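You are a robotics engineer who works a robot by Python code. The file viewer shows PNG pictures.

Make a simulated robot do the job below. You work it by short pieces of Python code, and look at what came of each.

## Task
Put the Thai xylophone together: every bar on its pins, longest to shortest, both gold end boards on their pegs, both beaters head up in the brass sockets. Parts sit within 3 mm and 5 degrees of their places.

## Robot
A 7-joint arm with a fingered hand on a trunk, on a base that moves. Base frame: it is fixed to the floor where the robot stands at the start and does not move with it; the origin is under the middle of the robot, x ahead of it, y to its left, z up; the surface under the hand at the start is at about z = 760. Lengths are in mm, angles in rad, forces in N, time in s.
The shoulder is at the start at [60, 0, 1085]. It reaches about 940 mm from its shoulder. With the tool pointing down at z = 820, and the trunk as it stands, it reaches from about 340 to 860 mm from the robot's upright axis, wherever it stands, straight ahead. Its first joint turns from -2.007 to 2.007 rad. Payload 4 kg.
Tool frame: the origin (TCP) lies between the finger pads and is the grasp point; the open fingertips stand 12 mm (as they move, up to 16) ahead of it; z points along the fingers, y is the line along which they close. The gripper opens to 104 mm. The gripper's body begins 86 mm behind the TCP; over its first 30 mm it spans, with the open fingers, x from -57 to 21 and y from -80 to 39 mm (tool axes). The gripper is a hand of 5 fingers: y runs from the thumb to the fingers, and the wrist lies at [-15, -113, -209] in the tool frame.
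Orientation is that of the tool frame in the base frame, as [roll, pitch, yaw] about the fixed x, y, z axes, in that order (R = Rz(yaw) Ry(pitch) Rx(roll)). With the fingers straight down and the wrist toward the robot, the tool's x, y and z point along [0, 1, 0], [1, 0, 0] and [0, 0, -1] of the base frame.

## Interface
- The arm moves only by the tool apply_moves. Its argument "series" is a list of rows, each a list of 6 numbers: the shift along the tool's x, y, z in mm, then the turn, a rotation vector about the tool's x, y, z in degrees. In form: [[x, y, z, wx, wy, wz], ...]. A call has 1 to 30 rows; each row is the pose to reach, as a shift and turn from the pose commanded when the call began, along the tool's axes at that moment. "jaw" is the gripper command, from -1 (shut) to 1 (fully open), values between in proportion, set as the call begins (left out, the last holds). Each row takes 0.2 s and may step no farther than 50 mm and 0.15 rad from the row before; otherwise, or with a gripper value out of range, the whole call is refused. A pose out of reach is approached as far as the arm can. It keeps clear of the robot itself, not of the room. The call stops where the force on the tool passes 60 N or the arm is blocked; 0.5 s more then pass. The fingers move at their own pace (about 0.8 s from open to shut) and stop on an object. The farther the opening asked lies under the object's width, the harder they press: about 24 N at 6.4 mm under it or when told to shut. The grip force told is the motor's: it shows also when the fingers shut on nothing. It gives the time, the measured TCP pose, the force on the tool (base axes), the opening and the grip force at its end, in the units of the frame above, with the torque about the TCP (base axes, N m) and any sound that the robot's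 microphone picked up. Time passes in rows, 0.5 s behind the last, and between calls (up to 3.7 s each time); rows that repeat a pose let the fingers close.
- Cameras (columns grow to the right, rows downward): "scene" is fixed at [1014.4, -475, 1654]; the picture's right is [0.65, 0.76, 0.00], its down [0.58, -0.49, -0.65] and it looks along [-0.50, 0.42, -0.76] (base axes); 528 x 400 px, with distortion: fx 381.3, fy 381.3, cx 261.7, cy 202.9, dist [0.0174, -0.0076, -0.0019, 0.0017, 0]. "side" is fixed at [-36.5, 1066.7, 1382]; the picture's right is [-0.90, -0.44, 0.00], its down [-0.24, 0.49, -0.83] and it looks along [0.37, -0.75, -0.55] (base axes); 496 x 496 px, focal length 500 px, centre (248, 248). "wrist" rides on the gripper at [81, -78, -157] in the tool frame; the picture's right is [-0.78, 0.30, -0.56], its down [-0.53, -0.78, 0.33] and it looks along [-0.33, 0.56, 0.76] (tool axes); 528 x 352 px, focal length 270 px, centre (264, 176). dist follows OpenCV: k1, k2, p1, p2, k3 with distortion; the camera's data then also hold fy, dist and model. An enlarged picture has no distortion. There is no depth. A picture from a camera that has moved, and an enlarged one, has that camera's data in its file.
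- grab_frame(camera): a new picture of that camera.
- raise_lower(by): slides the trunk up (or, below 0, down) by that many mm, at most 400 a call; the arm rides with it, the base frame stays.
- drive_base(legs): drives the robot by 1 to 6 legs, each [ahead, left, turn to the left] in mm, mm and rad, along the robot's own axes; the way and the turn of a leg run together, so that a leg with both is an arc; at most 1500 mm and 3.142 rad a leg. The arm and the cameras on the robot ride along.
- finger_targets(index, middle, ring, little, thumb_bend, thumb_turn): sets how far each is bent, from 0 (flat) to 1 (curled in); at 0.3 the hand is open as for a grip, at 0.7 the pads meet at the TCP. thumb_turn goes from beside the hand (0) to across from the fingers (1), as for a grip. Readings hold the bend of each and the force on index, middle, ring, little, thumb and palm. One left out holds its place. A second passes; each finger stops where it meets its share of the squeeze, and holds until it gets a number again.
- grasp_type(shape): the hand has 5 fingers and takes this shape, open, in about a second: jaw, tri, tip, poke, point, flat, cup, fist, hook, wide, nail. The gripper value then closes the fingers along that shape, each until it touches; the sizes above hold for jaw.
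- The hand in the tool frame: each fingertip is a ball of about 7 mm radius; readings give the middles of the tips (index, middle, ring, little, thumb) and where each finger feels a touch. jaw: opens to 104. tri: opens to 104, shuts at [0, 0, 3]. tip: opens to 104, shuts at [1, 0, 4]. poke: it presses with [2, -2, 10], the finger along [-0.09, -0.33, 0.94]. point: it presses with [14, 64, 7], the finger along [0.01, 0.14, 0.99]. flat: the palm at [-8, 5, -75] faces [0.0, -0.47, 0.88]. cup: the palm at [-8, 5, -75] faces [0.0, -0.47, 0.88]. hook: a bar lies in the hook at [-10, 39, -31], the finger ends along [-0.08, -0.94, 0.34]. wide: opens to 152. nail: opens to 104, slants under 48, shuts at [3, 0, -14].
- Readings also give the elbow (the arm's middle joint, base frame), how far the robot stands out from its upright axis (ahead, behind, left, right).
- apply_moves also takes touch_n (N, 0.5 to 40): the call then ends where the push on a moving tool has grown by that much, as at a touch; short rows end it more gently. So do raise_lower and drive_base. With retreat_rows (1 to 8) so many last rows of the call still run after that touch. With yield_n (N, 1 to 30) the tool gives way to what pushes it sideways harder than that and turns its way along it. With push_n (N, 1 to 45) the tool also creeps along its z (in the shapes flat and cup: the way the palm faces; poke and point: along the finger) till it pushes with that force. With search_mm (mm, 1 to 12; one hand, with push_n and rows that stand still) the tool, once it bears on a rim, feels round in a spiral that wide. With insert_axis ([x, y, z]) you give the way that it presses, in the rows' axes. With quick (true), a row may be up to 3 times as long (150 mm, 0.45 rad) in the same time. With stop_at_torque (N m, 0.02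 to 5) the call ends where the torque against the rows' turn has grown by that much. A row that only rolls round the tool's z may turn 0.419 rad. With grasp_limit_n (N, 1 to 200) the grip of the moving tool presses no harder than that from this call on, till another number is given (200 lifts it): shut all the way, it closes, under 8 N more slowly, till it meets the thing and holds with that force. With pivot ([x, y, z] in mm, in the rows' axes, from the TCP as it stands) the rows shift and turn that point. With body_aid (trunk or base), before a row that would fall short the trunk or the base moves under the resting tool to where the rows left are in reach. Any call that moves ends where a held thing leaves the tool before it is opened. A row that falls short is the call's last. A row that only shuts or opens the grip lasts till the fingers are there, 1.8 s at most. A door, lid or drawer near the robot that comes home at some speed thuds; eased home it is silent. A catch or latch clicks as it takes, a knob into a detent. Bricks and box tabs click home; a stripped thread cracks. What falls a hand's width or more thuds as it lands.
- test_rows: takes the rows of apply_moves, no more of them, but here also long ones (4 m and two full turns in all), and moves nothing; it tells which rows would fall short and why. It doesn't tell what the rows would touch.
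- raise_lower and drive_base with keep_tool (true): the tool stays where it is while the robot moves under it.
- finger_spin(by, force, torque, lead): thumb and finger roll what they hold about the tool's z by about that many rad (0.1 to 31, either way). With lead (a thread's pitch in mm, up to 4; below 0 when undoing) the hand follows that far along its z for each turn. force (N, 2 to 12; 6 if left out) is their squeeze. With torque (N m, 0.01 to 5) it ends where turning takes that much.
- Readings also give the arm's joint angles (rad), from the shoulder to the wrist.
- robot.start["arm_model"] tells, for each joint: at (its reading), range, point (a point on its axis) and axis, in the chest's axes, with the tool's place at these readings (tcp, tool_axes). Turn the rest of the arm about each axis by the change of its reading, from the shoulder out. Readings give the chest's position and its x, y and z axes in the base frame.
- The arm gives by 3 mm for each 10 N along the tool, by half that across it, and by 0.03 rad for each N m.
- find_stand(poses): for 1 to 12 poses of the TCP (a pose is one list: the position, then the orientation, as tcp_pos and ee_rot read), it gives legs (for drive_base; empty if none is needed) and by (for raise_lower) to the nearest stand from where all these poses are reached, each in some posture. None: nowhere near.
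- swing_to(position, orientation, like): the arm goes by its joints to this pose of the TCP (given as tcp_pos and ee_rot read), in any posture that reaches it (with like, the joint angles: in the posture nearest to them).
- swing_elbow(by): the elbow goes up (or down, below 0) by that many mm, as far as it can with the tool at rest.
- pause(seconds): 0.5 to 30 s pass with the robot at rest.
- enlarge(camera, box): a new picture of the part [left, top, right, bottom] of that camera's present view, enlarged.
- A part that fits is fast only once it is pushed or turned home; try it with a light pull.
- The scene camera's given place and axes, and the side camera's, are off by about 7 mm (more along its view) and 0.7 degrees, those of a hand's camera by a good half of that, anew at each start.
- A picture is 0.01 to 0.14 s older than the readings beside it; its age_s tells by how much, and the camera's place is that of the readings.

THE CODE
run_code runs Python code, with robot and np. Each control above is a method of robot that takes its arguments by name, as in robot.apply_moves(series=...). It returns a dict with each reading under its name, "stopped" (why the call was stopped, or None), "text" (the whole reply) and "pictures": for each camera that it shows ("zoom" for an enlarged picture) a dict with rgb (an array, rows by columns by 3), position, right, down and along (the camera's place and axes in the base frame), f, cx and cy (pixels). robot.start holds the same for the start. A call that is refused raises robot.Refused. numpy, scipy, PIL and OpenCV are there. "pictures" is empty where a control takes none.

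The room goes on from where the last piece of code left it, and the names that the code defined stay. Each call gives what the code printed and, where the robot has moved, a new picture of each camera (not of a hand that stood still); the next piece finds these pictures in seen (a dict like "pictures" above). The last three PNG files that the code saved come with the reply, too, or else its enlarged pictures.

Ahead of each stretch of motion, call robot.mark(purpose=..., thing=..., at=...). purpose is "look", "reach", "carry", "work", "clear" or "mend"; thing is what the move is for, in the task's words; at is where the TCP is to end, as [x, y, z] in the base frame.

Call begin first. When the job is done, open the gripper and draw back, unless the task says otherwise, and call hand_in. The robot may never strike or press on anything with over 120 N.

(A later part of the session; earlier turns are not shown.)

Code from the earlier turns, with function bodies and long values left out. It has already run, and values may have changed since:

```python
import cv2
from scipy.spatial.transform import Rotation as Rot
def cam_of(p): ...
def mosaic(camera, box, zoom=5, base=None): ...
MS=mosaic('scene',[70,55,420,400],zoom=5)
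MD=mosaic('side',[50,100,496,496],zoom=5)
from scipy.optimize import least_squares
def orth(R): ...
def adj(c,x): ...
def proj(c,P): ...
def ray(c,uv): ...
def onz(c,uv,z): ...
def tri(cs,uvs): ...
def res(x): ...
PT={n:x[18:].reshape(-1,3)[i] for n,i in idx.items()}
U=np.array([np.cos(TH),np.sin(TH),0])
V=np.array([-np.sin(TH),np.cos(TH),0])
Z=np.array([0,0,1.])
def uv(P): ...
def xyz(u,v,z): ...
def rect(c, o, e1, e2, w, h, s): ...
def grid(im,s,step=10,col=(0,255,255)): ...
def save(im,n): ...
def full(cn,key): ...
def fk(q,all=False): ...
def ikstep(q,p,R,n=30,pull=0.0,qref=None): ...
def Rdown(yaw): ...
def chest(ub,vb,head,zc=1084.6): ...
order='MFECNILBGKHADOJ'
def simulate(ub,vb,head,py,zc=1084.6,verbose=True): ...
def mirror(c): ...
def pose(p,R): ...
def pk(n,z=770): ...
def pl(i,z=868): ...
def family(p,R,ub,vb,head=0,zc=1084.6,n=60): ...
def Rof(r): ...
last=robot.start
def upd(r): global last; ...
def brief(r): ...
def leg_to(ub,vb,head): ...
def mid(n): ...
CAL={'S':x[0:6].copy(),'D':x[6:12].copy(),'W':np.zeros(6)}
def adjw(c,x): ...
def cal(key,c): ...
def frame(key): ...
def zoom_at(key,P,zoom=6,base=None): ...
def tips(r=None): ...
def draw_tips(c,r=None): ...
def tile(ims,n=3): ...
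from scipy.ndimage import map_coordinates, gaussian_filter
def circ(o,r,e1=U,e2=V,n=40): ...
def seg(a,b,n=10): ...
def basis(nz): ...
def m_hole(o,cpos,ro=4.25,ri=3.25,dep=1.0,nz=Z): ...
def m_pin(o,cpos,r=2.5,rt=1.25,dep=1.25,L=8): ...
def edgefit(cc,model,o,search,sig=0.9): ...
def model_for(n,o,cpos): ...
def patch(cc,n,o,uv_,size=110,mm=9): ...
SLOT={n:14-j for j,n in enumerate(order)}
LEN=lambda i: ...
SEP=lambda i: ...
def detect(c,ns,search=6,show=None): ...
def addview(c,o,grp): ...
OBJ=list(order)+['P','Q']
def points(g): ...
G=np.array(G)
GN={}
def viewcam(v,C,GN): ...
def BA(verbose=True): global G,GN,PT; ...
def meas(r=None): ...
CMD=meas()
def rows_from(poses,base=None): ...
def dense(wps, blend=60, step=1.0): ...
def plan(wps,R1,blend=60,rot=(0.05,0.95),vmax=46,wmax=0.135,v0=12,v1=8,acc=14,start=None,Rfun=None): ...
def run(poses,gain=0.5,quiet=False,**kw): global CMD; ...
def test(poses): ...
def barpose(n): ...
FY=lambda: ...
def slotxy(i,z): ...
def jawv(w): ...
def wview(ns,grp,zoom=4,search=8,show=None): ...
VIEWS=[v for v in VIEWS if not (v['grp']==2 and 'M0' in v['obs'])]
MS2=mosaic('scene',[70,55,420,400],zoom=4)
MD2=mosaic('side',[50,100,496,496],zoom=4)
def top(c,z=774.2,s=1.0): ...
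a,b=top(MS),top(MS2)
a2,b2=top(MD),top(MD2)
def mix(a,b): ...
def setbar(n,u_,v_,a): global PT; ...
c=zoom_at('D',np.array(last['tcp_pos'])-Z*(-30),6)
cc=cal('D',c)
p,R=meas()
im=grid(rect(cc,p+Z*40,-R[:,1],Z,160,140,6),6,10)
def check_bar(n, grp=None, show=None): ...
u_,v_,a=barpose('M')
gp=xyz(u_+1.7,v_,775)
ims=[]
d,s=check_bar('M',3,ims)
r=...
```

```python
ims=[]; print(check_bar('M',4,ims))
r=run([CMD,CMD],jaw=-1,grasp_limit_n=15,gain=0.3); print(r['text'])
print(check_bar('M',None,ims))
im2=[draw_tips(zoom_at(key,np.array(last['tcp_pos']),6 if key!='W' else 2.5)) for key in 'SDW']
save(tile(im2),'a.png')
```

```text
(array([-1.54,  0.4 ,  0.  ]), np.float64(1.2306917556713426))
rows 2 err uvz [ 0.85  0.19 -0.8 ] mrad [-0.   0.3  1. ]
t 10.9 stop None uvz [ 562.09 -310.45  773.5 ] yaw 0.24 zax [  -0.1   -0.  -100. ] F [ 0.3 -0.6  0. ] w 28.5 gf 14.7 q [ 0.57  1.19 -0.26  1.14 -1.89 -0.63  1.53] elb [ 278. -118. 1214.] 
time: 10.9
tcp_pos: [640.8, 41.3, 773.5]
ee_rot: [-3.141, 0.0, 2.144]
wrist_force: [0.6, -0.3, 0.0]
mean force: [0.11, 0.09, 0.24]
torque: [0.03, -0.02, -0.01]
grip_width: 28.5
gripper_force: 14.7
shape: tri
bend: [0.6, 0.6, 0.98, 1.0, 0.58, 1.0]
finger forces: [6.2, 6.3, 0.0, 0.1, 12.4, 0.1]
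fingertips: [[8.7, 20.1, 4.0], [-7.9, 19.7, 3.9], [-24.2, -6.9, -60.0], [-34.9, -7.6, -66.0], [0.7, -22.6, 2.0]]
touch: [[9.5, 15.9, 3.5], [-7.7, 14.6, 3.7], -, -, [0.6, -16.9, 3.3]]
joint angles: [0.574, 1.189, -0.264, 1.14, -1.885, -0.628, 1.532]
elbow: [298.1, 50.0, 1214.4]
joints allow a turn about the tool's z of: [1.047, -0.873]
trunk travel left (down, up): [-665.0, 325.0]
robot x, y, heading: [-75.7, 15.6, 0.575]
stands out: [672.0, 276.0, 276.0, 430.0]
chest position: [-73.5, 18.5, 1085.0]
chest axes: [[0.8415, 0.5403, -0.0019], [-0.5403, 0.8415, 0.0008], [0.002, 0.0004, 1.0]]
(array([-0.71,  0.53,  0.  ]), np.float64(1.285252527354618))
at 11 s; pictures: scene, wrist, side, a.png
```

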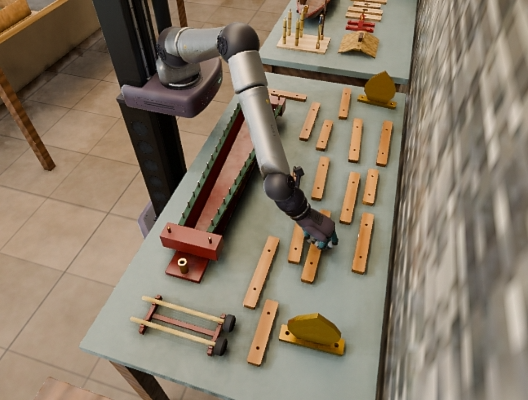

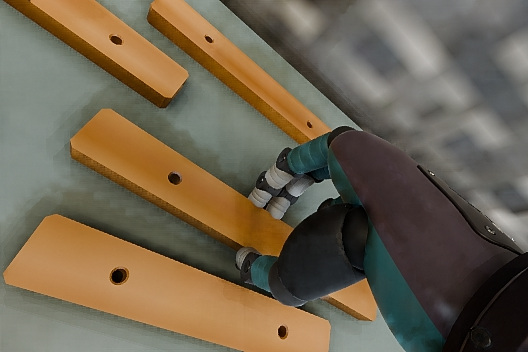

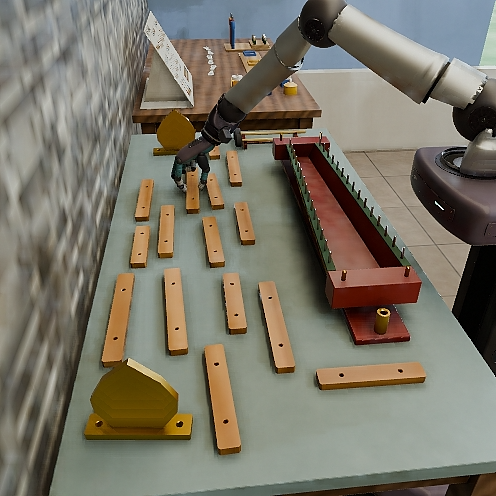

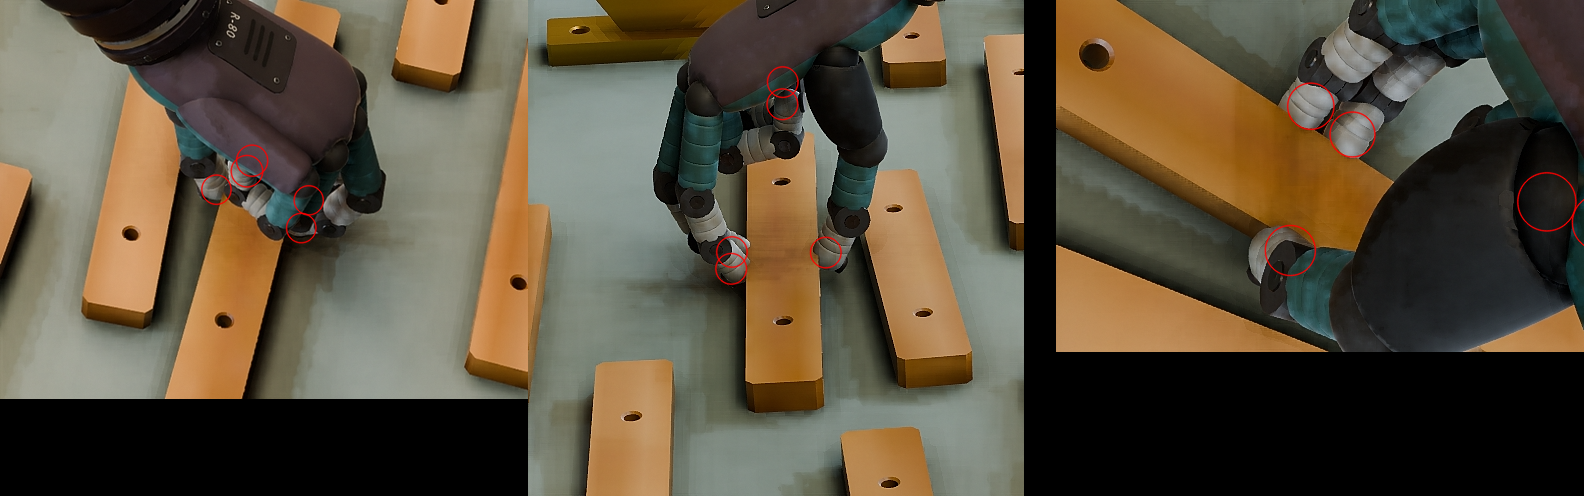

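```python
PLACED=set(); HELD='M'
HS=np.array([(9,40,-28,9),(-9,52,-40,9),(9,30,-75,10),(-9,34,-80,10),(9,36,-8,8),(-9,40,-12,8),(0,-41,-12,9),(5,-44,-50,11),(10,-30,-85,15),(-25,25,-33,9),(-25,0,-33,9),(-45,20,-45,9),(-45,0,-45,9),(-15,-10,-100,35),(-15,-55,-130,42),(-15,-85,-170,45),(-15,-113,-209,55),(81,-78,-157,30)],float)
def boxes():
    fu,fv=G[0],G[1]; B=[]  # name, centre u v z, half sizes, yaw
    B.append(('frame',(fu,fv,803),(80,310,43.2),FY()))
    for i in range(15):
        for s in 'nf':
            p=uv(PT[f'{s}{i}']); B.append((f'pin{s}{i}',(p[0],p[1],858),(2.5,2.5,12.3),0))
    for s in 'LR':
        p=uv((PT[f'g{s}0']+PT[f'g{s}1'])/2); B.append(('block'+s,(p[0],p[1],803),(80,26,43),0))
        for j in '01':
            p=uv(PT[f'g{s}{j}']); B.append((f'peg{s}',(p[0],p[1],855),(4,4,10.4),0))
        p=uv(PT['s'+s]); B.append(('socket'+s,(p[0],p[1],788),(11,11,28.2),0))
    for n in OBJ:
        if n==HELD: continue
        u_,v_,a=barpose(n)
        if n in SLOT:
            if n in PLACED: p=uv(slotxy(SLOT[n],853)); B.append((n,p,(LEN(SLOT[n])/2,16,7),0))
            else: B.append((n,(u_,v_,767),(LEN(SLOT[n])/2,16,7.1),a))
        else:
            z0=760
            if n in PLACED: s='L' if n=='P' else 'R'; u_,v_,_=uv((PT[f'g{s}0']+PT[f'g{s}1'])/2); a=0; z0=846
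            B+=[(n+'foot',(u_,v_,z0+6),(75,18,6),a),(n+'plate',(u_,v_,z0+50),(60,5,38),a),(n+'plate2',(u_,v_,z0+98),(48,5,10),a),(n+'plate3',(u_,v_,z0+116),(36,5,8),a),(n+'tip',(u_,v_,z0+132),(18,5,9),a)]
    B.append(('wall',(880,0,1000),(100,2000,1000),0)); B.append(('rack',(300,-638,782),(125,52,22),0))
    cp=np.array(last['chest position']); ca=np.array(last['chest axes']); c_=uv(cp+ca[0]*15+ca[1]*39)
    B.append(('chest',(c_[0],c_[1],cp[2]-143),(135,140,40),np.degrees(np.arctan2(ca[0]@V,ca[0]@U))))
    return B
def barpts(n):
    L=LEN(SLOT[n])/2; return np.array([(x_,y_,z_,0) for x_ in np.linspace(-L,L,41) for y_ in (-16,-8,0,8,16) for z_ in (-0.5,13.5)])
def clearance(poses,held=None,tipw=32,start=None,skip=(),zmin=0,nshow=4):
    S_=np.vstack([HS,[(9,tipw/2+7,4,7.5),(-9,tipw/2+7,4,7.5),(0,-tipw/2-7.5,3.5,8)]])
    if held is not None: S_=np.vstack([S_,held])
    ps=[start or CMD]+list(poses); out={}; B=[b for b in boxes() if b[0] not in skip]
    for j in range(len(ps)-1):
        for t in (.25,.5,.75,1):
            p=ps[j][0]*(1-t)+ps[j+1][0]*t; R=ps[j][1]@Rot.from_rotvec(Rot.from_matrix(ps[j][1].T@ps[j+1][1]).as_rotvec()*t).as_matrix()
            if p[2]<zmin: continue
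            X=uv(p+S_[:,:3]@R.T)
            for nm,c_,h,a in B:
                d=X-np.array(c_); a=np.radians(a); d=np.c_[d[:,0]*np.cos(a)+d[:,1]*np.sin(a),-d[:,0]*np.sin(a)+d[:,1]*np.cos(a),d[:,2]]
                e=np.abs(d)-np.array(h); dist=np.linalg.norm(np.maximum(e,0),axis=1)+np.minimum(e.max(1),0)-S_[:,3]; m=dist.min()
                if m<out.get(nm,(1e9,))[0]: out[nm]=(round(float(m),1),j,int(dist.argmin()))
    return sorted(out.items(),key=lambda kv:kv[1][0])[:nshow]
def carry_plan(i,zh=894,zt=918,off=(0,0),yaw=90.2,b=(115,130),rot=(45,-25)):
    p0=CMD[0]; t=slotxy(i,zh)+off[0]*U+off[1]*V
    return plan([np.r_[p0[:2],zt],np.r_[t[:2],zt],t],Rdown(yaw),blend=[b,(120,zt-zh)],rot=rot,v0=10,v1=6,acc=12)
ps=carry_plan(14,off=(0,1.5)); print(len(ps),clearance(ps,barpts('M'),zmin=790))
cl=clearance(ps,barpts('M'),zmin=790)
if cl[0][1][0]>7:
    robot.mark(purpose='carry',thing='longest bar',at=[float(t) for t in slotxy(14,873)])
    r=run(ps,gain=0.3); print(r['finger forces'],r.get('touch'))
```

```text
20 [('pinn14', (10.2, 19, 336)), ('pinf14', (10.2, 19, 116)), ('K', (13.9, 1, 20)), ('chest', (16.6, 19, 429))]
rows 20 err uvz [ 0.09  0.08 -0.9 ] mrad [-2.59  1.   -6.87]
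t 16.3 stop None uvz [238.3  174.03 893.1 ] yaw 89.81 zax [  -0.1   -0.3 -100. ] F [ 0.1 -0.8 -0.7] w 26.7 gf 15.1 q [ 0.11  0.29  0.14  2.42 -2.1  -0.72  0.69] elb [ 104.   42. 1420.] 
[6.3, 6.6, 0.0, 0.0, 13.1, 0.0] [[9.2, 15.0, 3.3], [-9.4, 15.3, 3.6], None, None, [0.0, -16.7, 2.6]]
at 16 s; pictures: scene, wrist, side
```

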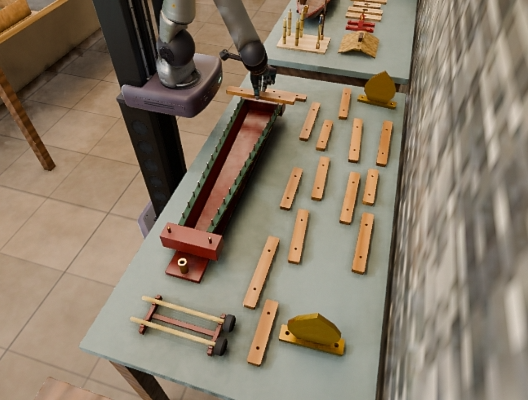

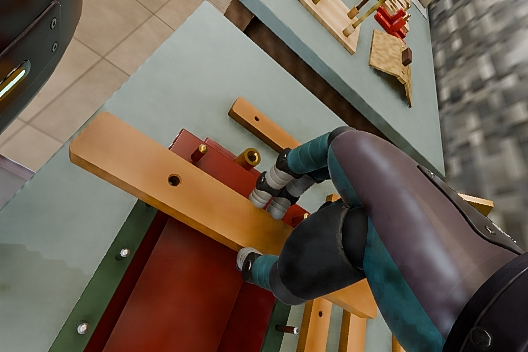

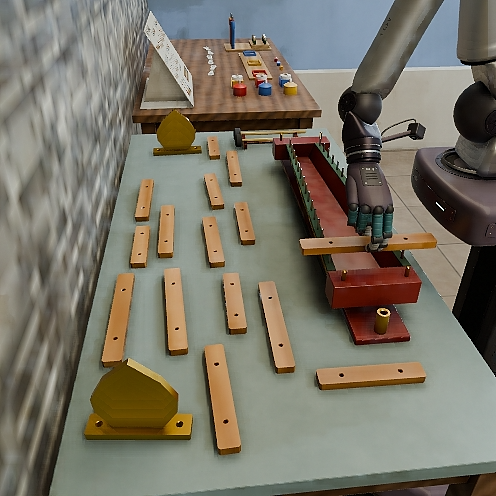

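```python
def bar_edges(L,cpos_local,xs=None,W2=16,Hh=14,ch=3.0,skip=None):
    # visible edges of a bar in its own frame (origin top centre, z down)
    P=[];T=[]; h=L/2
    def add(a,b,n):
        p,t=seg(np.array(a,float),np.array(b,float),n); P.append(p);T.append(t)
    n=int(L/4)
    for sy in (-1,1):
        add((-h+5,sy*W2,0),(h-5,sy*W2,0),n)
        if cpos_local[1]*sy>W2+25: add((-h+5,sy*W2,Hh),(h-5,sy*W2,Hh),n)
    for sx in (-1,1):
        add((sx*h,-11,0),(sx*h,11,0),12)
        if cpos_local[0]*sx>h+40: add((sx*h,-11,Hh),(sx*h,11,Hh),10)
    P=np.vstack(P);T=np.vstack(T)
    if skip is not None: m=~skip(P); P,T=P[m],T[m]
    return P,T
def edge_search(cc,P,T,rng_,sig=1.0):
    q=proj(cc,P); t=proj(cc,P+T*0.1)-q; t/=np.linalg.norm(t,axis=1)[:,None]; n=np.c_[-t[:,1],t[:,0]]
    if 'sq' not in cc: cc['sq']=np.sqrt(cc['rgb'].astype(np.float32)+10)
    s=np.arange(-rng_-3,rng_+3.01,0.25); prof=0
    for dt in (-2,-1,0,1,2):
        p=q[:,None]+n[:,None]*s[None,:,None]+t[:,None]*dt
        prof=prof+cv2.remap(cc['sq'],p[...,0].astype(np.float32),p[...,1].astype(np.float32),cv2.INTER_CUBIC)/5
    g=np.linalg.norm(gaussian_filter(prof,(0,sig*4,0),order=(0,1,0)),axis=2)*4
    g[:,:12]=0; g[:,-12:]=0; j=(g*np.exp(-0.5*(s/(rng_*1.2))**2)).argmax(1); st=g[np.arange(len(j)),j]
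    H,Wd=cc['rgb'].shape[:2]; ok=(st>0.25)&(j>12)&(j<len(s)-13)&(q[:,0]>5)&(q[:,1]>5)&(q[:,0]<Wd-5)&(q[:,1]<H-5)
    return q+n*s[j][:,None],n,ok
def fit_rigid(views,p0,R0,ranges=(1.6,0.8,0.4),prior=(2.0,0.02)):
    # views: (camera, edge points, tangents, [(point, pixel)], sigma mm)
    x=np.zeros(6)
    def ps(x): return p0+R0@x[:3],R0@Rot.from_rotvec(x[3:]).as_matrix()
    for rg in ranges:
        p,R=ps(x); data=[]
        for cc,P,T,pts,sg in views:
            sc=cc['f']/np.linalg.norm(p-cc['pos']); m,n,ok=edge_search(cc,p+P@R.T,T@R.T,max(rg*sc,1.5)); data.append((cc,P[ok],m[ok],n[ok],pts,sg*sc))
        def res(x):
            p,R=ps(x); r=[]
            for cc,P,m,n,pts,sg in data:
                e=((proj(cc,p+P@R.T)-m)*n).sum(1)/sg; r.append(np.sign(e)*np.sqrt(np.log1p(e**2))*0.5)
                for X,px in pts:
                    e=(proj(cc,p+R@X)-px)/sg; r.append(np.sign(e)*np.sqrt(9*np.log1p(e**2/9))*1.5)
            return np.concatenate(r+[x[:3]/prior[0],x[3:]/prior[1]])
        s=least_squares(res,x,x_scale=[1,1,1,.01,.01,.01]); x=s.x
    p,R=ps(x); sd=np.sqrt(np.diag(np.linalg.inv(s.jac.T@s.jac)))
    q=[ (len(P),round(float(np.median(np.abs(((proj(cc,p+P@R.T)-m)*n).sum(1))/sg)),2)) for cc,P,m,n,pts,sg in data]
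    return p,R,sd,q
def overlay(cc,X,col=(0,255,255)):
    im=cc['rgb'].copy()
    for q in proj(cc,X):
        if abs(q).max()<5000: cv2.circle(im,(int(q[0]*16),int(q[1]*16)),16,col,-1,cv2.LINE_AA,4)
    return im
def wmos(box=(20,40,420,352),zoom=3):
    c=mosaic('wrist',list(box),zoom=zoom); c['key']='W'; return c
MW5=wmos(); ims=[]
addview(MW5,detect(MW5,['n13','n12','f12','gL0','A0'],14,ims),5)
BA(); save(tile([cv2.resize(i,None,fx=2,fy=2) for i in ims],6),'b.png')
def bar_views(n,p,R,cw,fixed='SD'):
    L=LEN(SLOT[n]); h=SEP(SLOT[n])/2; vs=[]
    if cw is not None:
        P,T=bar_edges(L,R.T@(cw['pos']-p),skip=lambda P:(P[:,0]<24)&(P[:,0]>-100))
        o=p+R[:,0]*h; px,s=edgefit(cw,m_hole(o,cw['pos'],nz=-R[:,2]),o,16)
        vs.append((cw,P,T,[(np.array([h,0,0]),px)],0.08))
    for key in fixed:
        c=cal(key,zoom_at(key,p,4 if key=='D' else 5)); pts=[]
        for sx in (-1,1):
            o=p+R[:,0]*h*sx; px,s=edgefit(c,m_hole(o,c['pos'],nz=-R[:,2]),o,8)
            if px is not None and s>0.9: pts.append((np.array([h*sx,0,0]),px))
        P,T=bar_edges(L,R.T@(c['pos']-p),skip=lambda P:abs(P[:,0])<45)
        vs.append((c,P,T,pts,0.2))
    return vs
def bar_report(n,p,R):
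    i=SLOT[n]; h=SEP(i)/2; out=[]
    for sx,s in ((1,'n'),(-1,'f')): out.append(uv(p+R@np.array([h*sx,0,14])-PT[f'{s}{i}']))
    print('  hole-pin near',out[0],'far',out[1],'roll deg %.2f'%np.degrees(R[2,1])); return out
cw=viewcam(dict(cam=MW5,grp=5),CAL,GN); p,R=meas(); p=p+R@np.array([-0.5,-2.5,-0.5])
vs=bar_views('M',p,R,cw)
for sel in ([0],[1,2],[0,1,2]):
    pb,Rb,sd,q=fit_rigid([vs[j] for j in sel],p,R,ranges=(3,1.6,0.8,0.4)); print(sel,sd[:3],sd[3:]*1000,q); bar_report('M',pb,Rb)
pm,Rm=meas(); print('in hand',Rm.T@(pb-pm),np.degrees(Rot.from_matrix(Rm.T@Rb).as_rotvec()))
save(overlay(cw,pb+vs[0][1]@Rb.T),'a.png'); save(tile([overlay(v[0],pb+v[1]@Rb.T) for v in vs[1:]]),'c.png')
```

```text
S 0 66 med 0.29 ['n1', 'n2', 'n3', 'sL']
D 0 67 med 0.24 ['n4', 'n5', 'n6', 'n8']
W 0 18 med 0.45 []
W 1 26 med 0.29 []
W 2 1 med 0.07 []
W 2 1 med 0.05 []
W 2 1 med 0.03 []
S 2 1 med 0.04 []
D 2 2 med 0.23 []
W 2 1 med 0.15 []
W 3 1 med 0.13 []
W 4 1 med 0.15 []
W 5 4 med 3.99 ['n13', 'n12', 'gL0']
S [ 1.97 -3.39  2.59] [ 3.41 10.07  0.44]
D [ 1.55 -4.46 -0.96] [-1.5   6.34  3.89]
W [ 0.97 -0.79  1.69] [ 4.84  0.6  -0.26]
W sd [1.45 1.   1.9 ] [1.67 1.42 1.69]
G [ 239.8  -108.69    0.    869.94  334.85  865.    394.86  815.8   773.89  771.78] yaw 0.237 sd [0.48 0.51 0.   2.47 0.15 2.47 0.25 2.49 2.47 2.48]
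0 [-0.03  0.14 -0.99] [ 0.86  0.04 -1.01]
1 [-0.53 -0.31  0.12] [-0.77 -0.24 -1.64]
2 [-0.03 -0.29 -0.18] [-0.54 -0.06 -0.12]
3 [0.07 0.48 0.11] [ 0.97 -0.23  0.35]
4 [ 0.56 -0.05  0.24] [-0.02 -1.16 -0.22]
5 [-0.08  0.11  0.68] [-0.86 -0.02  2.94]
[0] [0.04 0.14 0.36] [2.76 3.56 1.35] [(102, 0.26)]
  hole-pin near [ 1.83  3.32 10.48] far [1.8  4.32 8.11] roll deg -0.23
[1, 2] [0.05 0.05 0.03] [2.67 0.4  0.6 ] [(138, 0.77), (106, 0.1)]
  hole-pin near [2.93 4.7  8.39] far [2.93 4.61 8.97] roll deg -0.20
[0, 1, 2] [0.05 0.04 0.03] [2.45 0.42 0.44] [(88, 2.12), (139, 1.05), (107, 0.14)]
  hole-pin near [2.58 4.3  8.26] far [2.58 4.43 8.9 ] roll deg -0.37
in hand [-2.84  1.75  0.57] [ 0.22 -0.32 -0.48]
at 16 s; pictures: b.png, a.png, c.png
```

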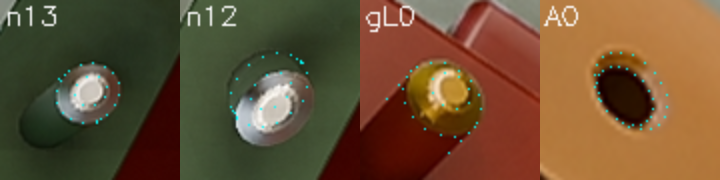

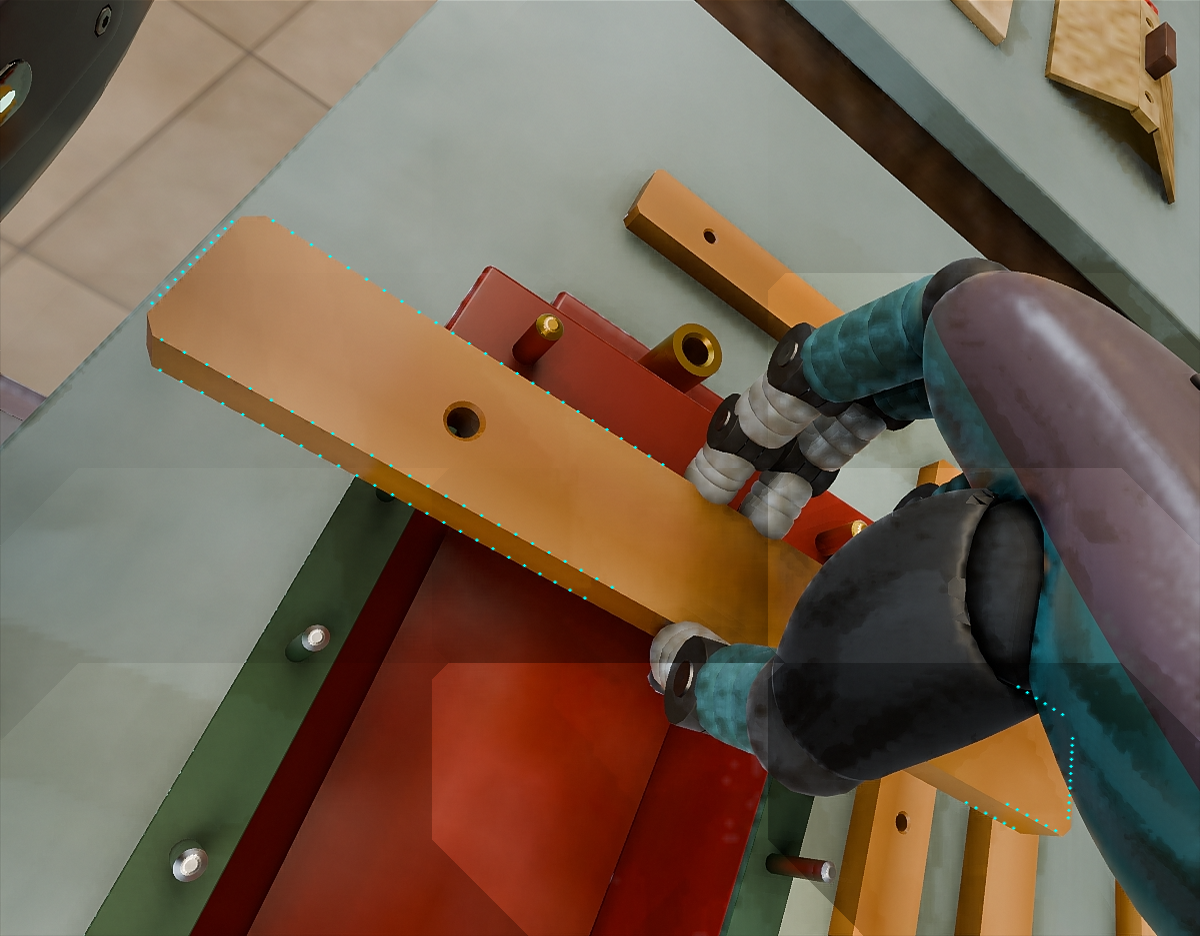

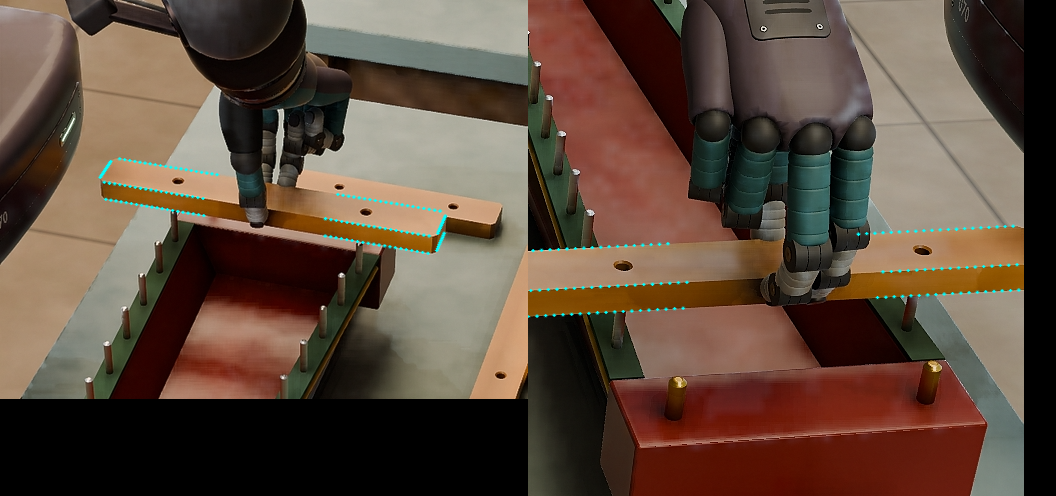

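```python
VIEWS=[v for v in VIEWS if v['grp']!=5]; GN.pop(5,None)
ims=[]; addview(MW5,detect(MW5,['n13','n12','f12','gL0','A0','sL'],24,ims),5); print(VIEWS[-1]['obs'])
BA(); save(tile([cv2.resize(i,None,fx=2,fy=2) for i in ims],6),'b.png')
cw=viewcam(dict(cam=MW5,grp=5),CAL,GN); p,R=pb,Rb
vs=bar_views('M',p,R,cw)
for sel in ([0],[1,2],[0,1,2]):
    pb,Rb,sd,q=fit_rigid([vs[j] for j in sel],p,R,ranges=(3,1.6,0.8,0.4)); print(sel,sd[:3],sd[3:]*1000,q); bar_report('M',pb,Rb)
pm,Rm=meas(); print('in hand',Rm.T@(pb-pm),np.degrees(Rot.from_matrix(Rm.T@Rb).as_rotvec()))
print(uv(MW5['pos']), Rm.T@(MW5['pos']-pm))
```

```text
{'n13': array([316.33, 636.45]), 'n12': array([190.6 , 864.98]), 'gL0': array([551.12, 324.09]), 'A0': array([710.35, 235.77]), 'sL': array([697.41, 349.48])}
S 0 66 med 0.30 ['n1', 'n2', 'n3', 'sL']
D 0 67 med 0.23 ['n4', 'n5', 'n6', 'n8']
W 0 18 med 0.43 []
W 1 26 med 0.27 []
W 2 1 med 0.07 []
W 2 1 med 0.03 []
W 2 1 med 0.05 []
S 2 1 med 0.03 []
D 2 2 med 0.22 []
W 2 1 med 0.16 []
W 3 1 med 0.13 []
W 4 1 med 0.17 []
W 5 5 med 0.52 []
S [ 2.79 -2.87  2.75] [ 3.39 10.09  0.93]
D [ 1.6  -4.49 -0.79] [-1.47  6.32  4.38]
W [ 1.15 -1.22  2.1 ] [4.86 0.68 0.3 ]
W sd [1.45 1.   1.89] [1.64 1.41 1.68]
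G [ 240.33 -108.87    0.    870.1   334.87  865.13  394.83  815.99  774.04  771.94] yaw 0.266 sd [0.47 0.51 0.   2.46 0.15 2.47 0.22 2.48 2.47 2.48]
0 [-0.01  0.29 -0.8 ] [ 0.73  0.2  -0.11]
1 [-0.54 -0.46  0.33] [-1.13 -0.24 -0.75]
2 [-0.04 -0.33 -0.  ] [-0.66 -0.17  0.66]
3 [0.1  0.48 0.13] [ 0.97 -0.3   0.33]
4 [ 0.6  -0.05  0.26] [-0.01 -1.25 -0.24]
5 [-0.15  0.15  0.07] [-1.05  0.68  0.34]
[0] [0.03 0.05 0.11] [2.34 1.08 0.52] [(104, 0.24)]
  hole-pin near [3.01 4.78 8.36] far [3.01 3.9  9.66] roll deg -0.12
[1, 2] [0.05 0.05 0.03] [2.73 0.4  0.61] [(138, 0.84), (106, 0.06)]
  hole-pin near [2.89 4.71 8.4 ] far [2.89 4.62 8.98] roll deg -0.19
[0, 1, 2] [0.03 0.03 0.03] [1.89 0.39 0.38] [(105, 0.55), (138, 0.9), (106, 0.05)]
  hole-pin near [2.94 4.74 8.39] far [2.94 4.35 8.9 ] roll deg -0.26
in hand [-3.61  1.72  0.35] [ 0.11 -0.27 -0.3 ]
[ 156.82   98.77 1050.3 ] [  81.38  -75.94 -156.92]
at 16 s; pictures: b.png
```

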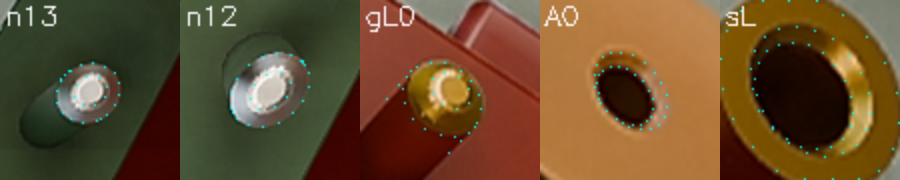

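```python
w0=robot.start['pictures']['wrist']; p_,R_=meas(robot.start)
CT_p=R_.T@(np.array(w0['position'])-p_); CT_R=orth(cam_of(w0)['R'])@R_
print(CT_p)
def settled(c=None):
    c=c or frame('W'); R=orth(c['R']).T@CT_R; return c['pos']-R@CT_p,R
ps_,Rs_=settled(); print('settled-CMD',uv(ps_-CMD[0]),uv(Rot.from_matrix(Rs_@CMD[1].T).as_rotvec())*1000)
print('in hand',Rs_.T@(pb-ps_),np.degrees(Rot.from_matrix(Rs_.T@Rb).as_rotvec()))
def correction(n,pb,Rb):
    i=SLOT[n]; cb=pb+Rb[:,2]*14; t=slotxy(i,cb[2]); d=t-cb
    ex=PT[f'n{i}']-PT[f'f{i}']; ex/=np.linalg.norm(ex); Rt=np.array([ex,np.cross(-Z,ex),-Z]).T
    dR=Rot.from_matrix(Rt@Rb.T).as_rotvec()
    return d,dR,cb
def descend_plan(n,pb,Rb,zb,lev=0.7):
    d,dR,cb=correction(n,pb,Rb); dR=dR*np.array([lev,lev,1]); Rd=Rot.from_rotvec(dR).as_matrix()
    ps_,Rs_=settled(); p1=CMD[0]+d+(Rd@(ps_-cb)-(ps_-cb)); R1=Rd@CMD[1]; drop=cb[2]-zb; gap=cb[2]-G[3]
    print('  corr',uv(d),np.degrees(uv(dR)),'gap %.1f drop %.1f'%(gap,drop))
    z1=max(gap-5,0); poses=[(CMD[0]+(p1-CMD[0])*0.6-Z*z1*0.35,Rot.from_rotvec(dR*.6).as_matrix()@CMD[1]),(p1-Z*z1,R1)]
    m=int(np.ceil((drop-z1)/4.0)); poses+=[(p1-Z*(z1+(drop-z1)*(j+1)/m),R1) for j in range(m)]
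    return poses
r=run(descend_plan('M',pb,Rb,846.5),touch_n=3,gain=0)
ps_,Rs_=settled(); print(uv(ps_),r['finger forces'],r.get('touch'))
save(tile([zoom_at('S',ps_,5)['rgb'],zoom_at('D',ps_,4)['rgb'],zoom_at('W',ps_+Rs_[:,0]*55,2)['rgb']]),'a.png')
```

```text
[  82.18  -78.49 -157.62]
settled-CMD [ 1.12  2.98 -1.02] [ 1.14 -0.33 -5.99]
in hand [-2.56 -1.2  -0.03] [ 0.28 -0.21 -0.37]
  corr [-2.94 -4.55  0.  ] [0.18 0.15 0.16] gap 8.6 drop 32.2
rows 10 err uvz [0.12 0.19 0.41] mrad [-6.03 -1.9   0.37]
t 18.9 stop None uvz [235.45 169.56 861.9 ] yaw 90.26 zax [  -0.1   -0.4 -100. ] F [ 0.3  0.6 -1.1] w 26.8 gf 15.2 q [ 0.14  0.41  0.15  2.43 -2.   -0.65  0.51] elb [ 147.   36. 1410.] 
[236.61 171.47 861.55] [7.0, 6.1, 0.1, 0.1, 13.2, 0.0] [[8.9, 15.9, 4.0], [-8.0, 15.6, 4.6], None, None, [0.5, -15.6, 2.4]]
at 19 s; pictures: scene, wrist, side, a.png
```

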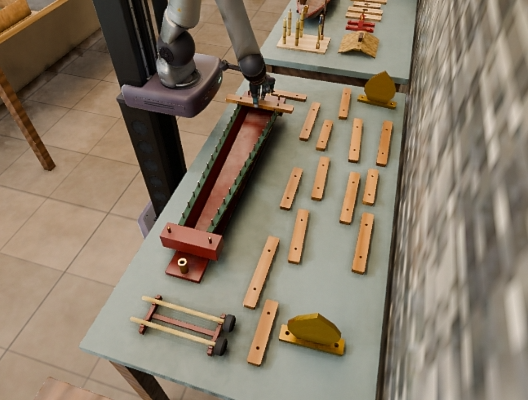

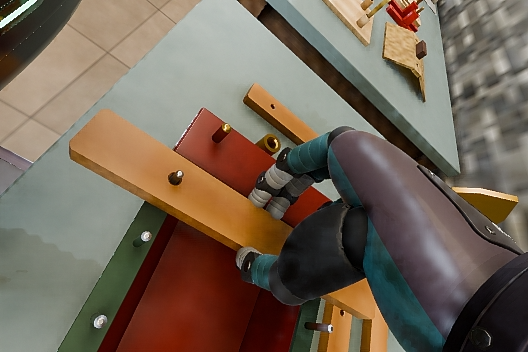

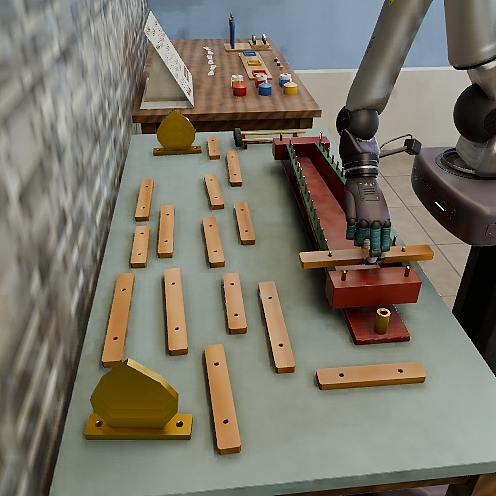

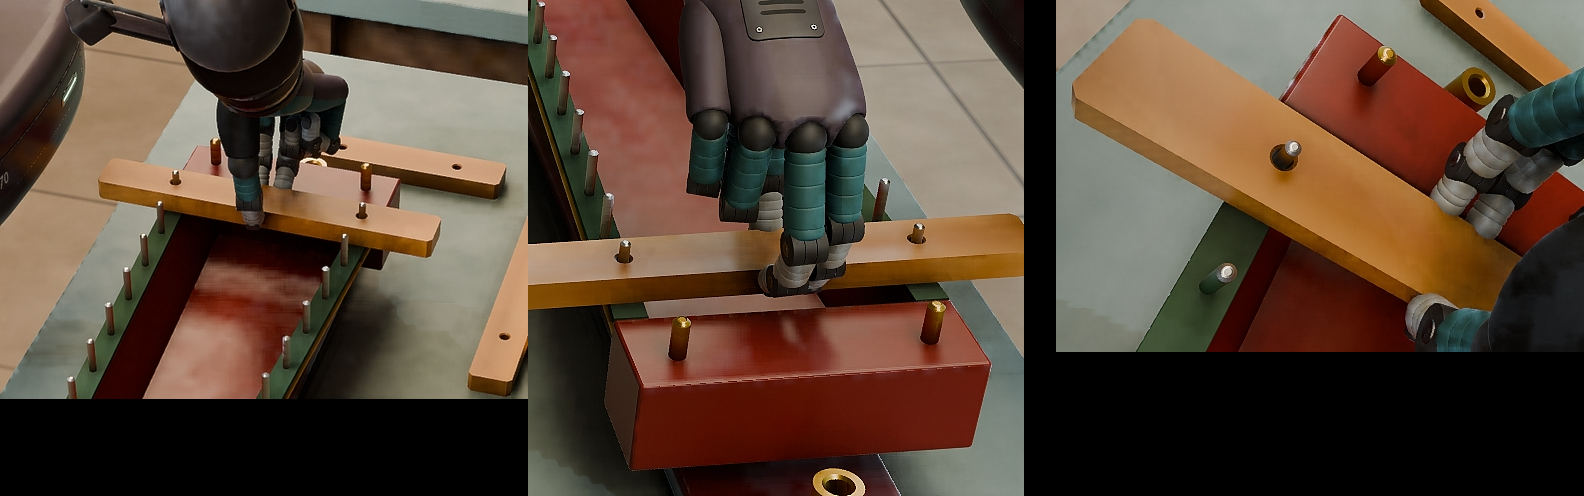

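```python
CT_p=np.array([81.,-78,-157])
def run(poses,gain=0.5,quiet=False,**kw):
    global CMD,CUR
    r=upd(robot.apply_moves(series=rows_from(poses),**kw)); pm,Rm=settled(); CUR=(pm,Rm)
    if r['stopped'] is None:
        pc,Rc=poses[-1]; dp=pm-pc; dr=Rot.from_matrix(Rm@Rc.T).as_rotvec()
        if not quiet: print(' rows',len(poses),'err',uv(dp).round(1),'mrad',(uv(dr)*1000).round(0),'at',uv(pm).round(1),'F',uv(r['wrist_force']).round(1),'w',r['grip_width'],'q',np.array(r['joint angles']).round(1),'t',r['time'],[l for l in r['text'].split('\n') if 'sound' in l or 'heard' in l or 'short' in l])
        CMD=(pc+gain*dp,Rot.from_rotvec(gain*0.6*dr).as_matrix()@Rc)
    else: CMD=(pm,Rm); print('STOPPED',r['stopped'],'at',uv(pm)); print(r['text'])
    return r
ps_,Rs_=settled(); print(uv(ps_-CMD[0])); CMD=(ps_,Rot.from_rotvec(0.3*Rot.from_matrix(Rs_@CMD[1].T).as_rotvec()).as_matrix()@CMD[1])
def pickpose(n,z=774.4):
    u_,v_,a=barpose(n); R=Rdown(a-90); return xyz(u_,v_,z)+R[:,1]*0.8,R
def reach_plan(n,zt=910,zh=17,hold=True,rot=(30,-50),b2=(130,105)):
    gp,R=pickpose(n); p0=CMD[0]
    ps=plan([np.r_[p0[:2],zt],np.r_[gp[:2],zt],gp+Z*zh],R,blend=[(zt-p0[2]-8,70),b2],rot=rot,v0=16,v1=8)
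    return ([CMD] if hold else [])+ps
def look_bar(n,show=False):
    # where the bar lies, by the wrist camera, in the frame of the camera's own readings
    cw=cal('W',wmos((20,60,400,352),2.5)); u_,v_,a=barpose(n); p=xyz(u_,v_,G[8]); R=Rdown(a-90)
    h=SEP(SLOT[n])/2; o=p+R[:,0]*h; px,s=edgefit(cw,m_hole(o,cw['pos']),o,16)
    P,T=bar_edges(LEN(SLOT[n]),R.T@(cw['pos']-p),skip=lambda P:(P[:,0]<15)&(P[:,0]>-110))
    p1=p+onz(cw,px,G[8])-o
    pb,Rb,sd,q=fit_rigid([(cw,P,T,[(np.array([h,0,0]),px)],0.08)],p1,R,prior=(2.0,0.006))
    print('  look',n,'hole score %.2f'%s,'offset',uv(pb-p),'deg',np.degrees(uv(Rot.from_matrix(Rb@R.T).as_rotvec())),q)
    if show: save(overlay(cw,pb+P@Rb.T),'a.png')
    return pb,Rb,(s>0.9 and q[0][1]<0.8 and np.linalg.norm(pb-p)<3.5)
PLACED.add('M'); HELD=None
ps=reach_plan('F'); print(len(ps),clearance(ps,tipw=44,skip=('F','M')),test(ps)[:200])
robot.mark(purpose='clear',thing='longest bar',at=[float(t) for t in ps[3][0]])
```

```text
[0.1  1.6  0.68]
20 [('frame', (4.4, 0, 20)), ('blockL', (4.7, 0, 19)), ('wall', (18.3, 19, 1)), ('pinf13', (29.6, 4, 20))] every row is in reach
fingertips at the last pose, as now bent (base frame): [[500.0, 557.0, 787.0], [509.0, 543.0, 787.0], [497.0, 515.0, 856.0], [503.0, 505.0, 861.0], [468.0, 528.0, 788.0]]
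at 19 s; pictures: scene, wrist, side
```

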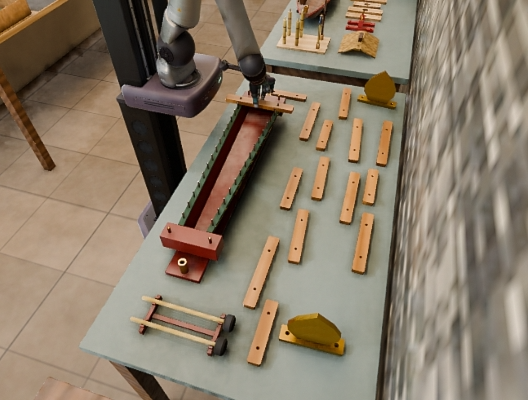

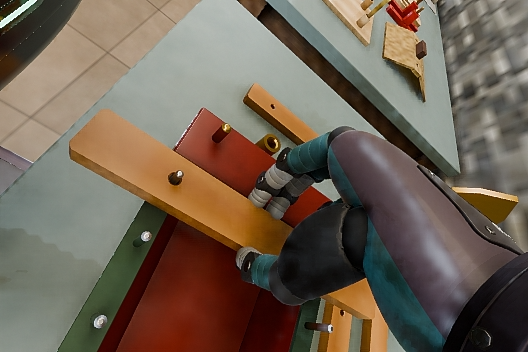

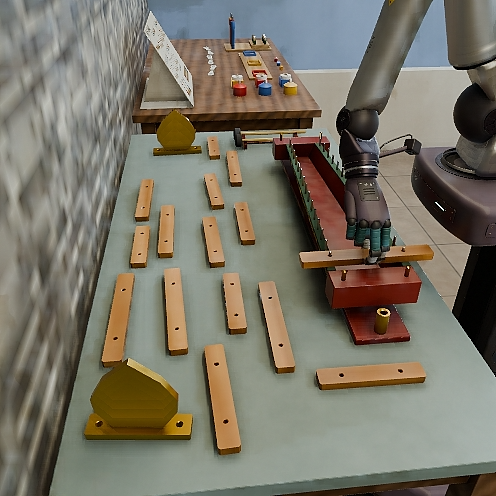

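```python
NAME={n:f'bar {j+1} of 15 by length' for j,n in enumerate(order)}; NAME['M']='longest bar'; NAME['J']='shortest bar'
fl=lambda p:[round(float(t),1) for t in p]
def release(n,w=44):
    global HELD
    robot.mark(purpose='clear',thing=NAME[n],at=fl(CMD[0]))
    r=run([CMD],jaw=jawv(w),gain=0.3); PLACED.add(n); HELD=None; return r
def reach(n,w=44,**kw):
    ps=reach_plan(n,hold=False,**kw); cl=clearance(ps,tipw=w,skip=(n,),zmin=0); t=test(ps).split('\n')[0]; print('  reach',n,len(ps),cl,t)
    assert t.startswith('every row') and cl[0][1][0]>0.5
    robot.mark(purpose='reach',thing=NAME[n],at=fl(pickpose(n)[0]))
    r=run(ps,jaw=jawv(w)); assert r['stopped'] is None
    return look_bar(n,show=False)
release('M'); LB=reach('F'); print(LB[2])
save(tile([zoom_at('S',slotxy(14,860),6)['rgb'],zoom_at('D',slotxy(14,860),3.5)['rgb']]),'a.png')
```

```text
rows 1 err [-0.6  0.8 -1.7] mrad [-3. -3. -0.] at [234.8 171.8 860.5] F [ 0.5  0.8 -0.7] w 44.3 q [ 0.1  0.4  0.2  2.4 -2.  -0.6  0.5] t 20.6 []
  reach F 19 [('M', (5.5, 0, 20)), ('frame', (7.7, 0, 20)), ('blockL', (8.0, 0, 19)), ('wall', (18.3, 18, 1))] every row is in reach
 rows 19 err [1.2 0.1 0.3] mrad [ 5. -4.  1.] at [702.  192.3 791.7] F [ 0.1 -0.6  0.4] w 44.3 q [-0.5  1.3 -0.6  1.1 -2.1 -0.4  2.8] t 25.4 []
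  look F hole score 1.66 offset [ 0.92 -0.47  0.45] deg [ 0.13 -0.13 -0.07] [(106, 0.09)]
True
at 25 s; pictures: scene, wrist, side, a.png
```

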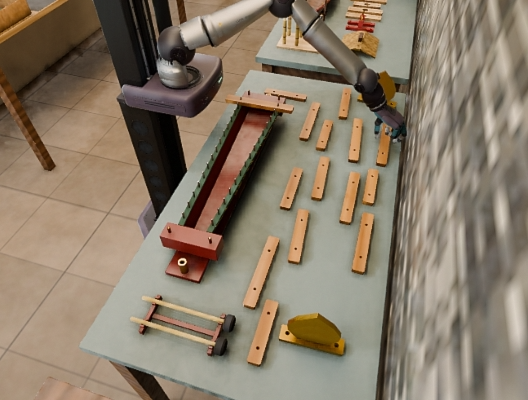

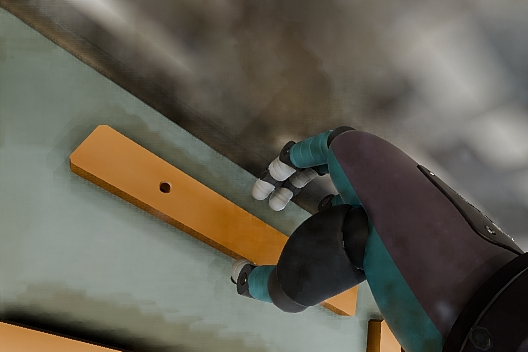

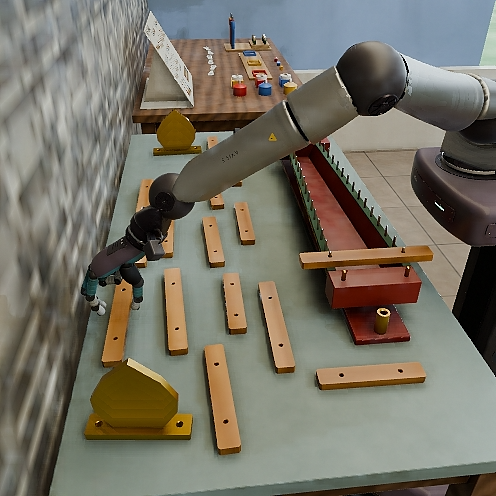

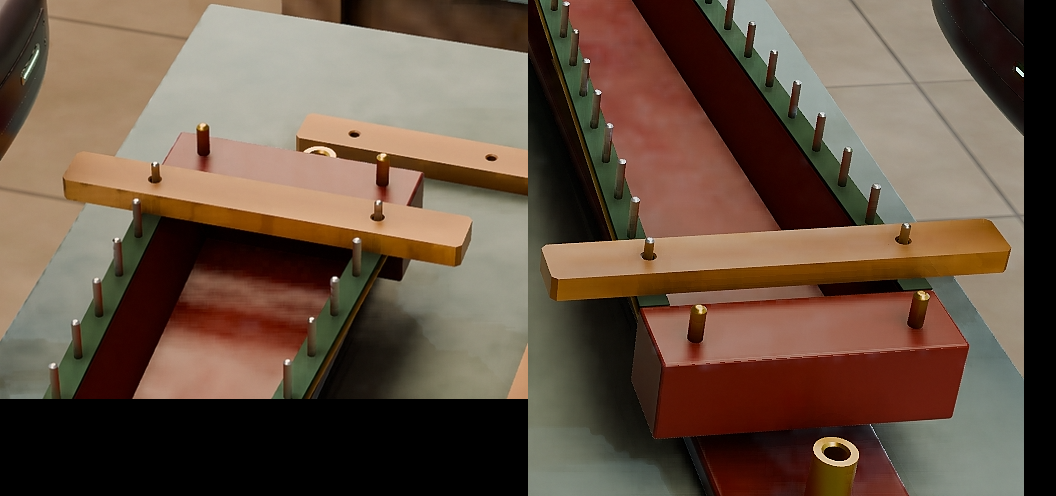

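```python
def seated(n,keys='SD'):
    i=SLOT[n]; p=slotxy(i,860); R=Rdown(90+FY()); vs=bar_views(n,p,R,None,keys)
    pb,Rb,sd,q=fit_rigid(vs,p,R,ranges=(2,1,0.5)); h=SEP(i)/2
    print('  seated',n,'off',uv(pb-p).round(1),'top z at holes %.1f %.1f'%((pb+Rb[:,0]*h)[2],(pb-Rb[:,0]*h)[2]),'roll %.1f'%np.degrees(Rb[2,1]),q); return pb,Rb
seated('M')
def grab(n,LB,dy=0.8,dz=0.3):
    global HELD
    pb,Rb,ok=LB; assert ok
    pc,Rc=settled(); a=Rot.from_matrix(Rb@Rc.T).as_rotvec(); a[:2]*=0.3
    t=CMD[0]+(pb+Rb[:,1]*dy+Z*dz-pc); R1=Rot.from_rotvec(a).as_matrix()@CMD[1]; h=CMD[0][2]-t[2]
    r=run([(t+Z*h*f_,R1) for f_ in (0.75,0.45,0.18,0.03,0)],touch_n=5,gain=0.2); assert r['stopped'] is None
    r=run([CMD],jaw=-1,grasp_limit_n=15,gain=0.2,quiet=True); print('  grip',r['grip_width'],r['finger forces'],r.get('touch')); HELD=n
    assert 24<r['grip_width']<33 and min(r['finger forces'][j] for j in (0,1,4))>2
def pnp(c,ns,search=20,show=None):
    cc=cal('W',c); o=detect(c,ns,search,show)
    X=np.array([PT[n] for n in o]); Y=np.array(list(o.values()))
    def res(x):
        e=((proj(adj(cc,x),X)-Y)/(0.15*cc['f']/np.linalg.norm(X-cc['pos'],axis=1))[:,None]).ravel()
        return np.r_[np.sign(e)*np.sqrt(4*np.log1p(e**2/4)),x[:3]/0.9,x[3:]/0.003]
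    s=least_squares(res,np.zeros(6),x_scale=[1,1,1,.01,.01,.01]); c2=adj(cc,s.x)
    print('  pnp',uv(s.x[:3]).round(1),(uv(s.x[3:])*1000).round(0),{n:round(float(np.linalg.norm(proj(c2,PT[n])-o[n])),1) for n in o}); return c2
def hover_measure(n,show=True):
    i=SLOT[n]; c=wmos(); ims=[]
    ns=[f'n{j}' for j in (i-1,i-2,i+1,i+2,i+3) if 0<=j<=14]+[f'f{j}' for j in (i-2,i-3) if j>=0]
    cw=pnp(c,ns,18,ims); p,R=settled(c); p=p+R@np.array([0,-0.8,0])+(cw['pos']-cal('W',c)['pos'])
    vs=bar_views(n,p,R,cw); 
    pw,Rw,sd,q=fit_rigid(vs[:1],p,R,ranges=(3,1.6,0.8,0.4)); print('  wrist',q,end=''); ow=bar_report(n,pw,Rw)
    vs=vs[:1]+bar_views(n,pw,Rw,None)
    pb,Rb,sd,q=fit_rigid(vs,pw,Rw,ranges=(1.6,0.8,0.4)); print('  all',q,end=''); oa=bar_report(n,pb,Rb)
    ok=q[0][1]<1.5 and max(np.linalg.norm((ow[j]-oa[j])[:2]) for j in (0,1))<1.2 and min(oa[0][2],oa[1][2])>3 and np.linalg.norm(oa[0][:2])<7
    if show or not ok:
        a=cv2.resize(overlay(cw,pb+vs[0][1]@Rb.T),None,fx=.53,fy=.53,interpolation=cv2.INTER_AREA)
        save(np.vstack([tile([a]+[overlay(v[0],pb+v[1]@Rb.T) for v in vs[1:]]),cv2.copyMakeBorder(np.hstack(ims),0,0,0,3*max(a.shape[1],528)-90*len(ims),0)]),'h.png')
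    return pb,Rb,ok
def carry(n,**kw):
    i=SLOT[n]; ps=carry_plan(i,off=(0,0.8),**kw); cl=clearance(ps,barpts(n),zmin=792); t=test(ps).split('\n')[0]; print('  carry',n,len(ps),cl,t)
    assert t.startswith('every row') and cl[0][1][0]>4
    robot.mark(purpose='carry',thing=NAME[n],at=fl(slotxy(i,874)))
    r=run(ps); assert r['stopped'] is None
grab('F',LB); carry('F'); HB=hover_measure('F'); print(HB[2])
```

```text
seated M off [-0.3 -0.7 -0.8] top z at holes 859.2 859.2 roll 0.0 [(147, 0.13), (109, 0.04)]
 rows 5 err [ 0.7  0.9 -0.2] mrad [ 4. -5.  5.] at [701.8 192.6 774.4] F [-0.5 -0.8  0. ] w 44.3 q [-0.5  1.3 -0.6  1.1 -2.1 -0.3  2.7] t 26.7 []
  grip 27.3 [6.7, 7.1, 0.1, 0.0, 13.8, 0.0] [[9.2, 15.0, 4.9], [-8.7, 15.9, 4.3], None, None, [-0.4, -17.3, 3.2]]
  carry F 20 [('pinn13', (10.2, 19, 336)), ('pinf13', (10.2, 19, 116)), ('wall', (17.8, 1, 1)), ('chest', (20.6, 19, 429))] every row is in reach
 rows 20 err [0.5 0.1 1.8] mrad [ 1. -0. -3.] at [239.8 132.  895.8] F [ 0.   0.  -0.6] w 26.6 q [ 0.2  0.3  0.   2.4 -2.2 -0.8  0.6] t 33.6 []
  pnp [-0.5  0.5 -0.8] [0. 1. 2.] {'n12': 0.2, 'n11': 0.2, 'n14': 0.1}
  wrist [(106, 0.17)]  hole-pin near [ 0.38  0.37 10.96] far [0.37 0.5  8.87] roll deg -0.39
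  all [(107, 0.18), (137, 0.06), (112, 0.53)]  hole-pin near [ 0.35  0.28 11.11] far [0.33 0.42 8.99] roll deg -0.51
True
at 34 s; pictures: scene, wrist, side, h.png
```

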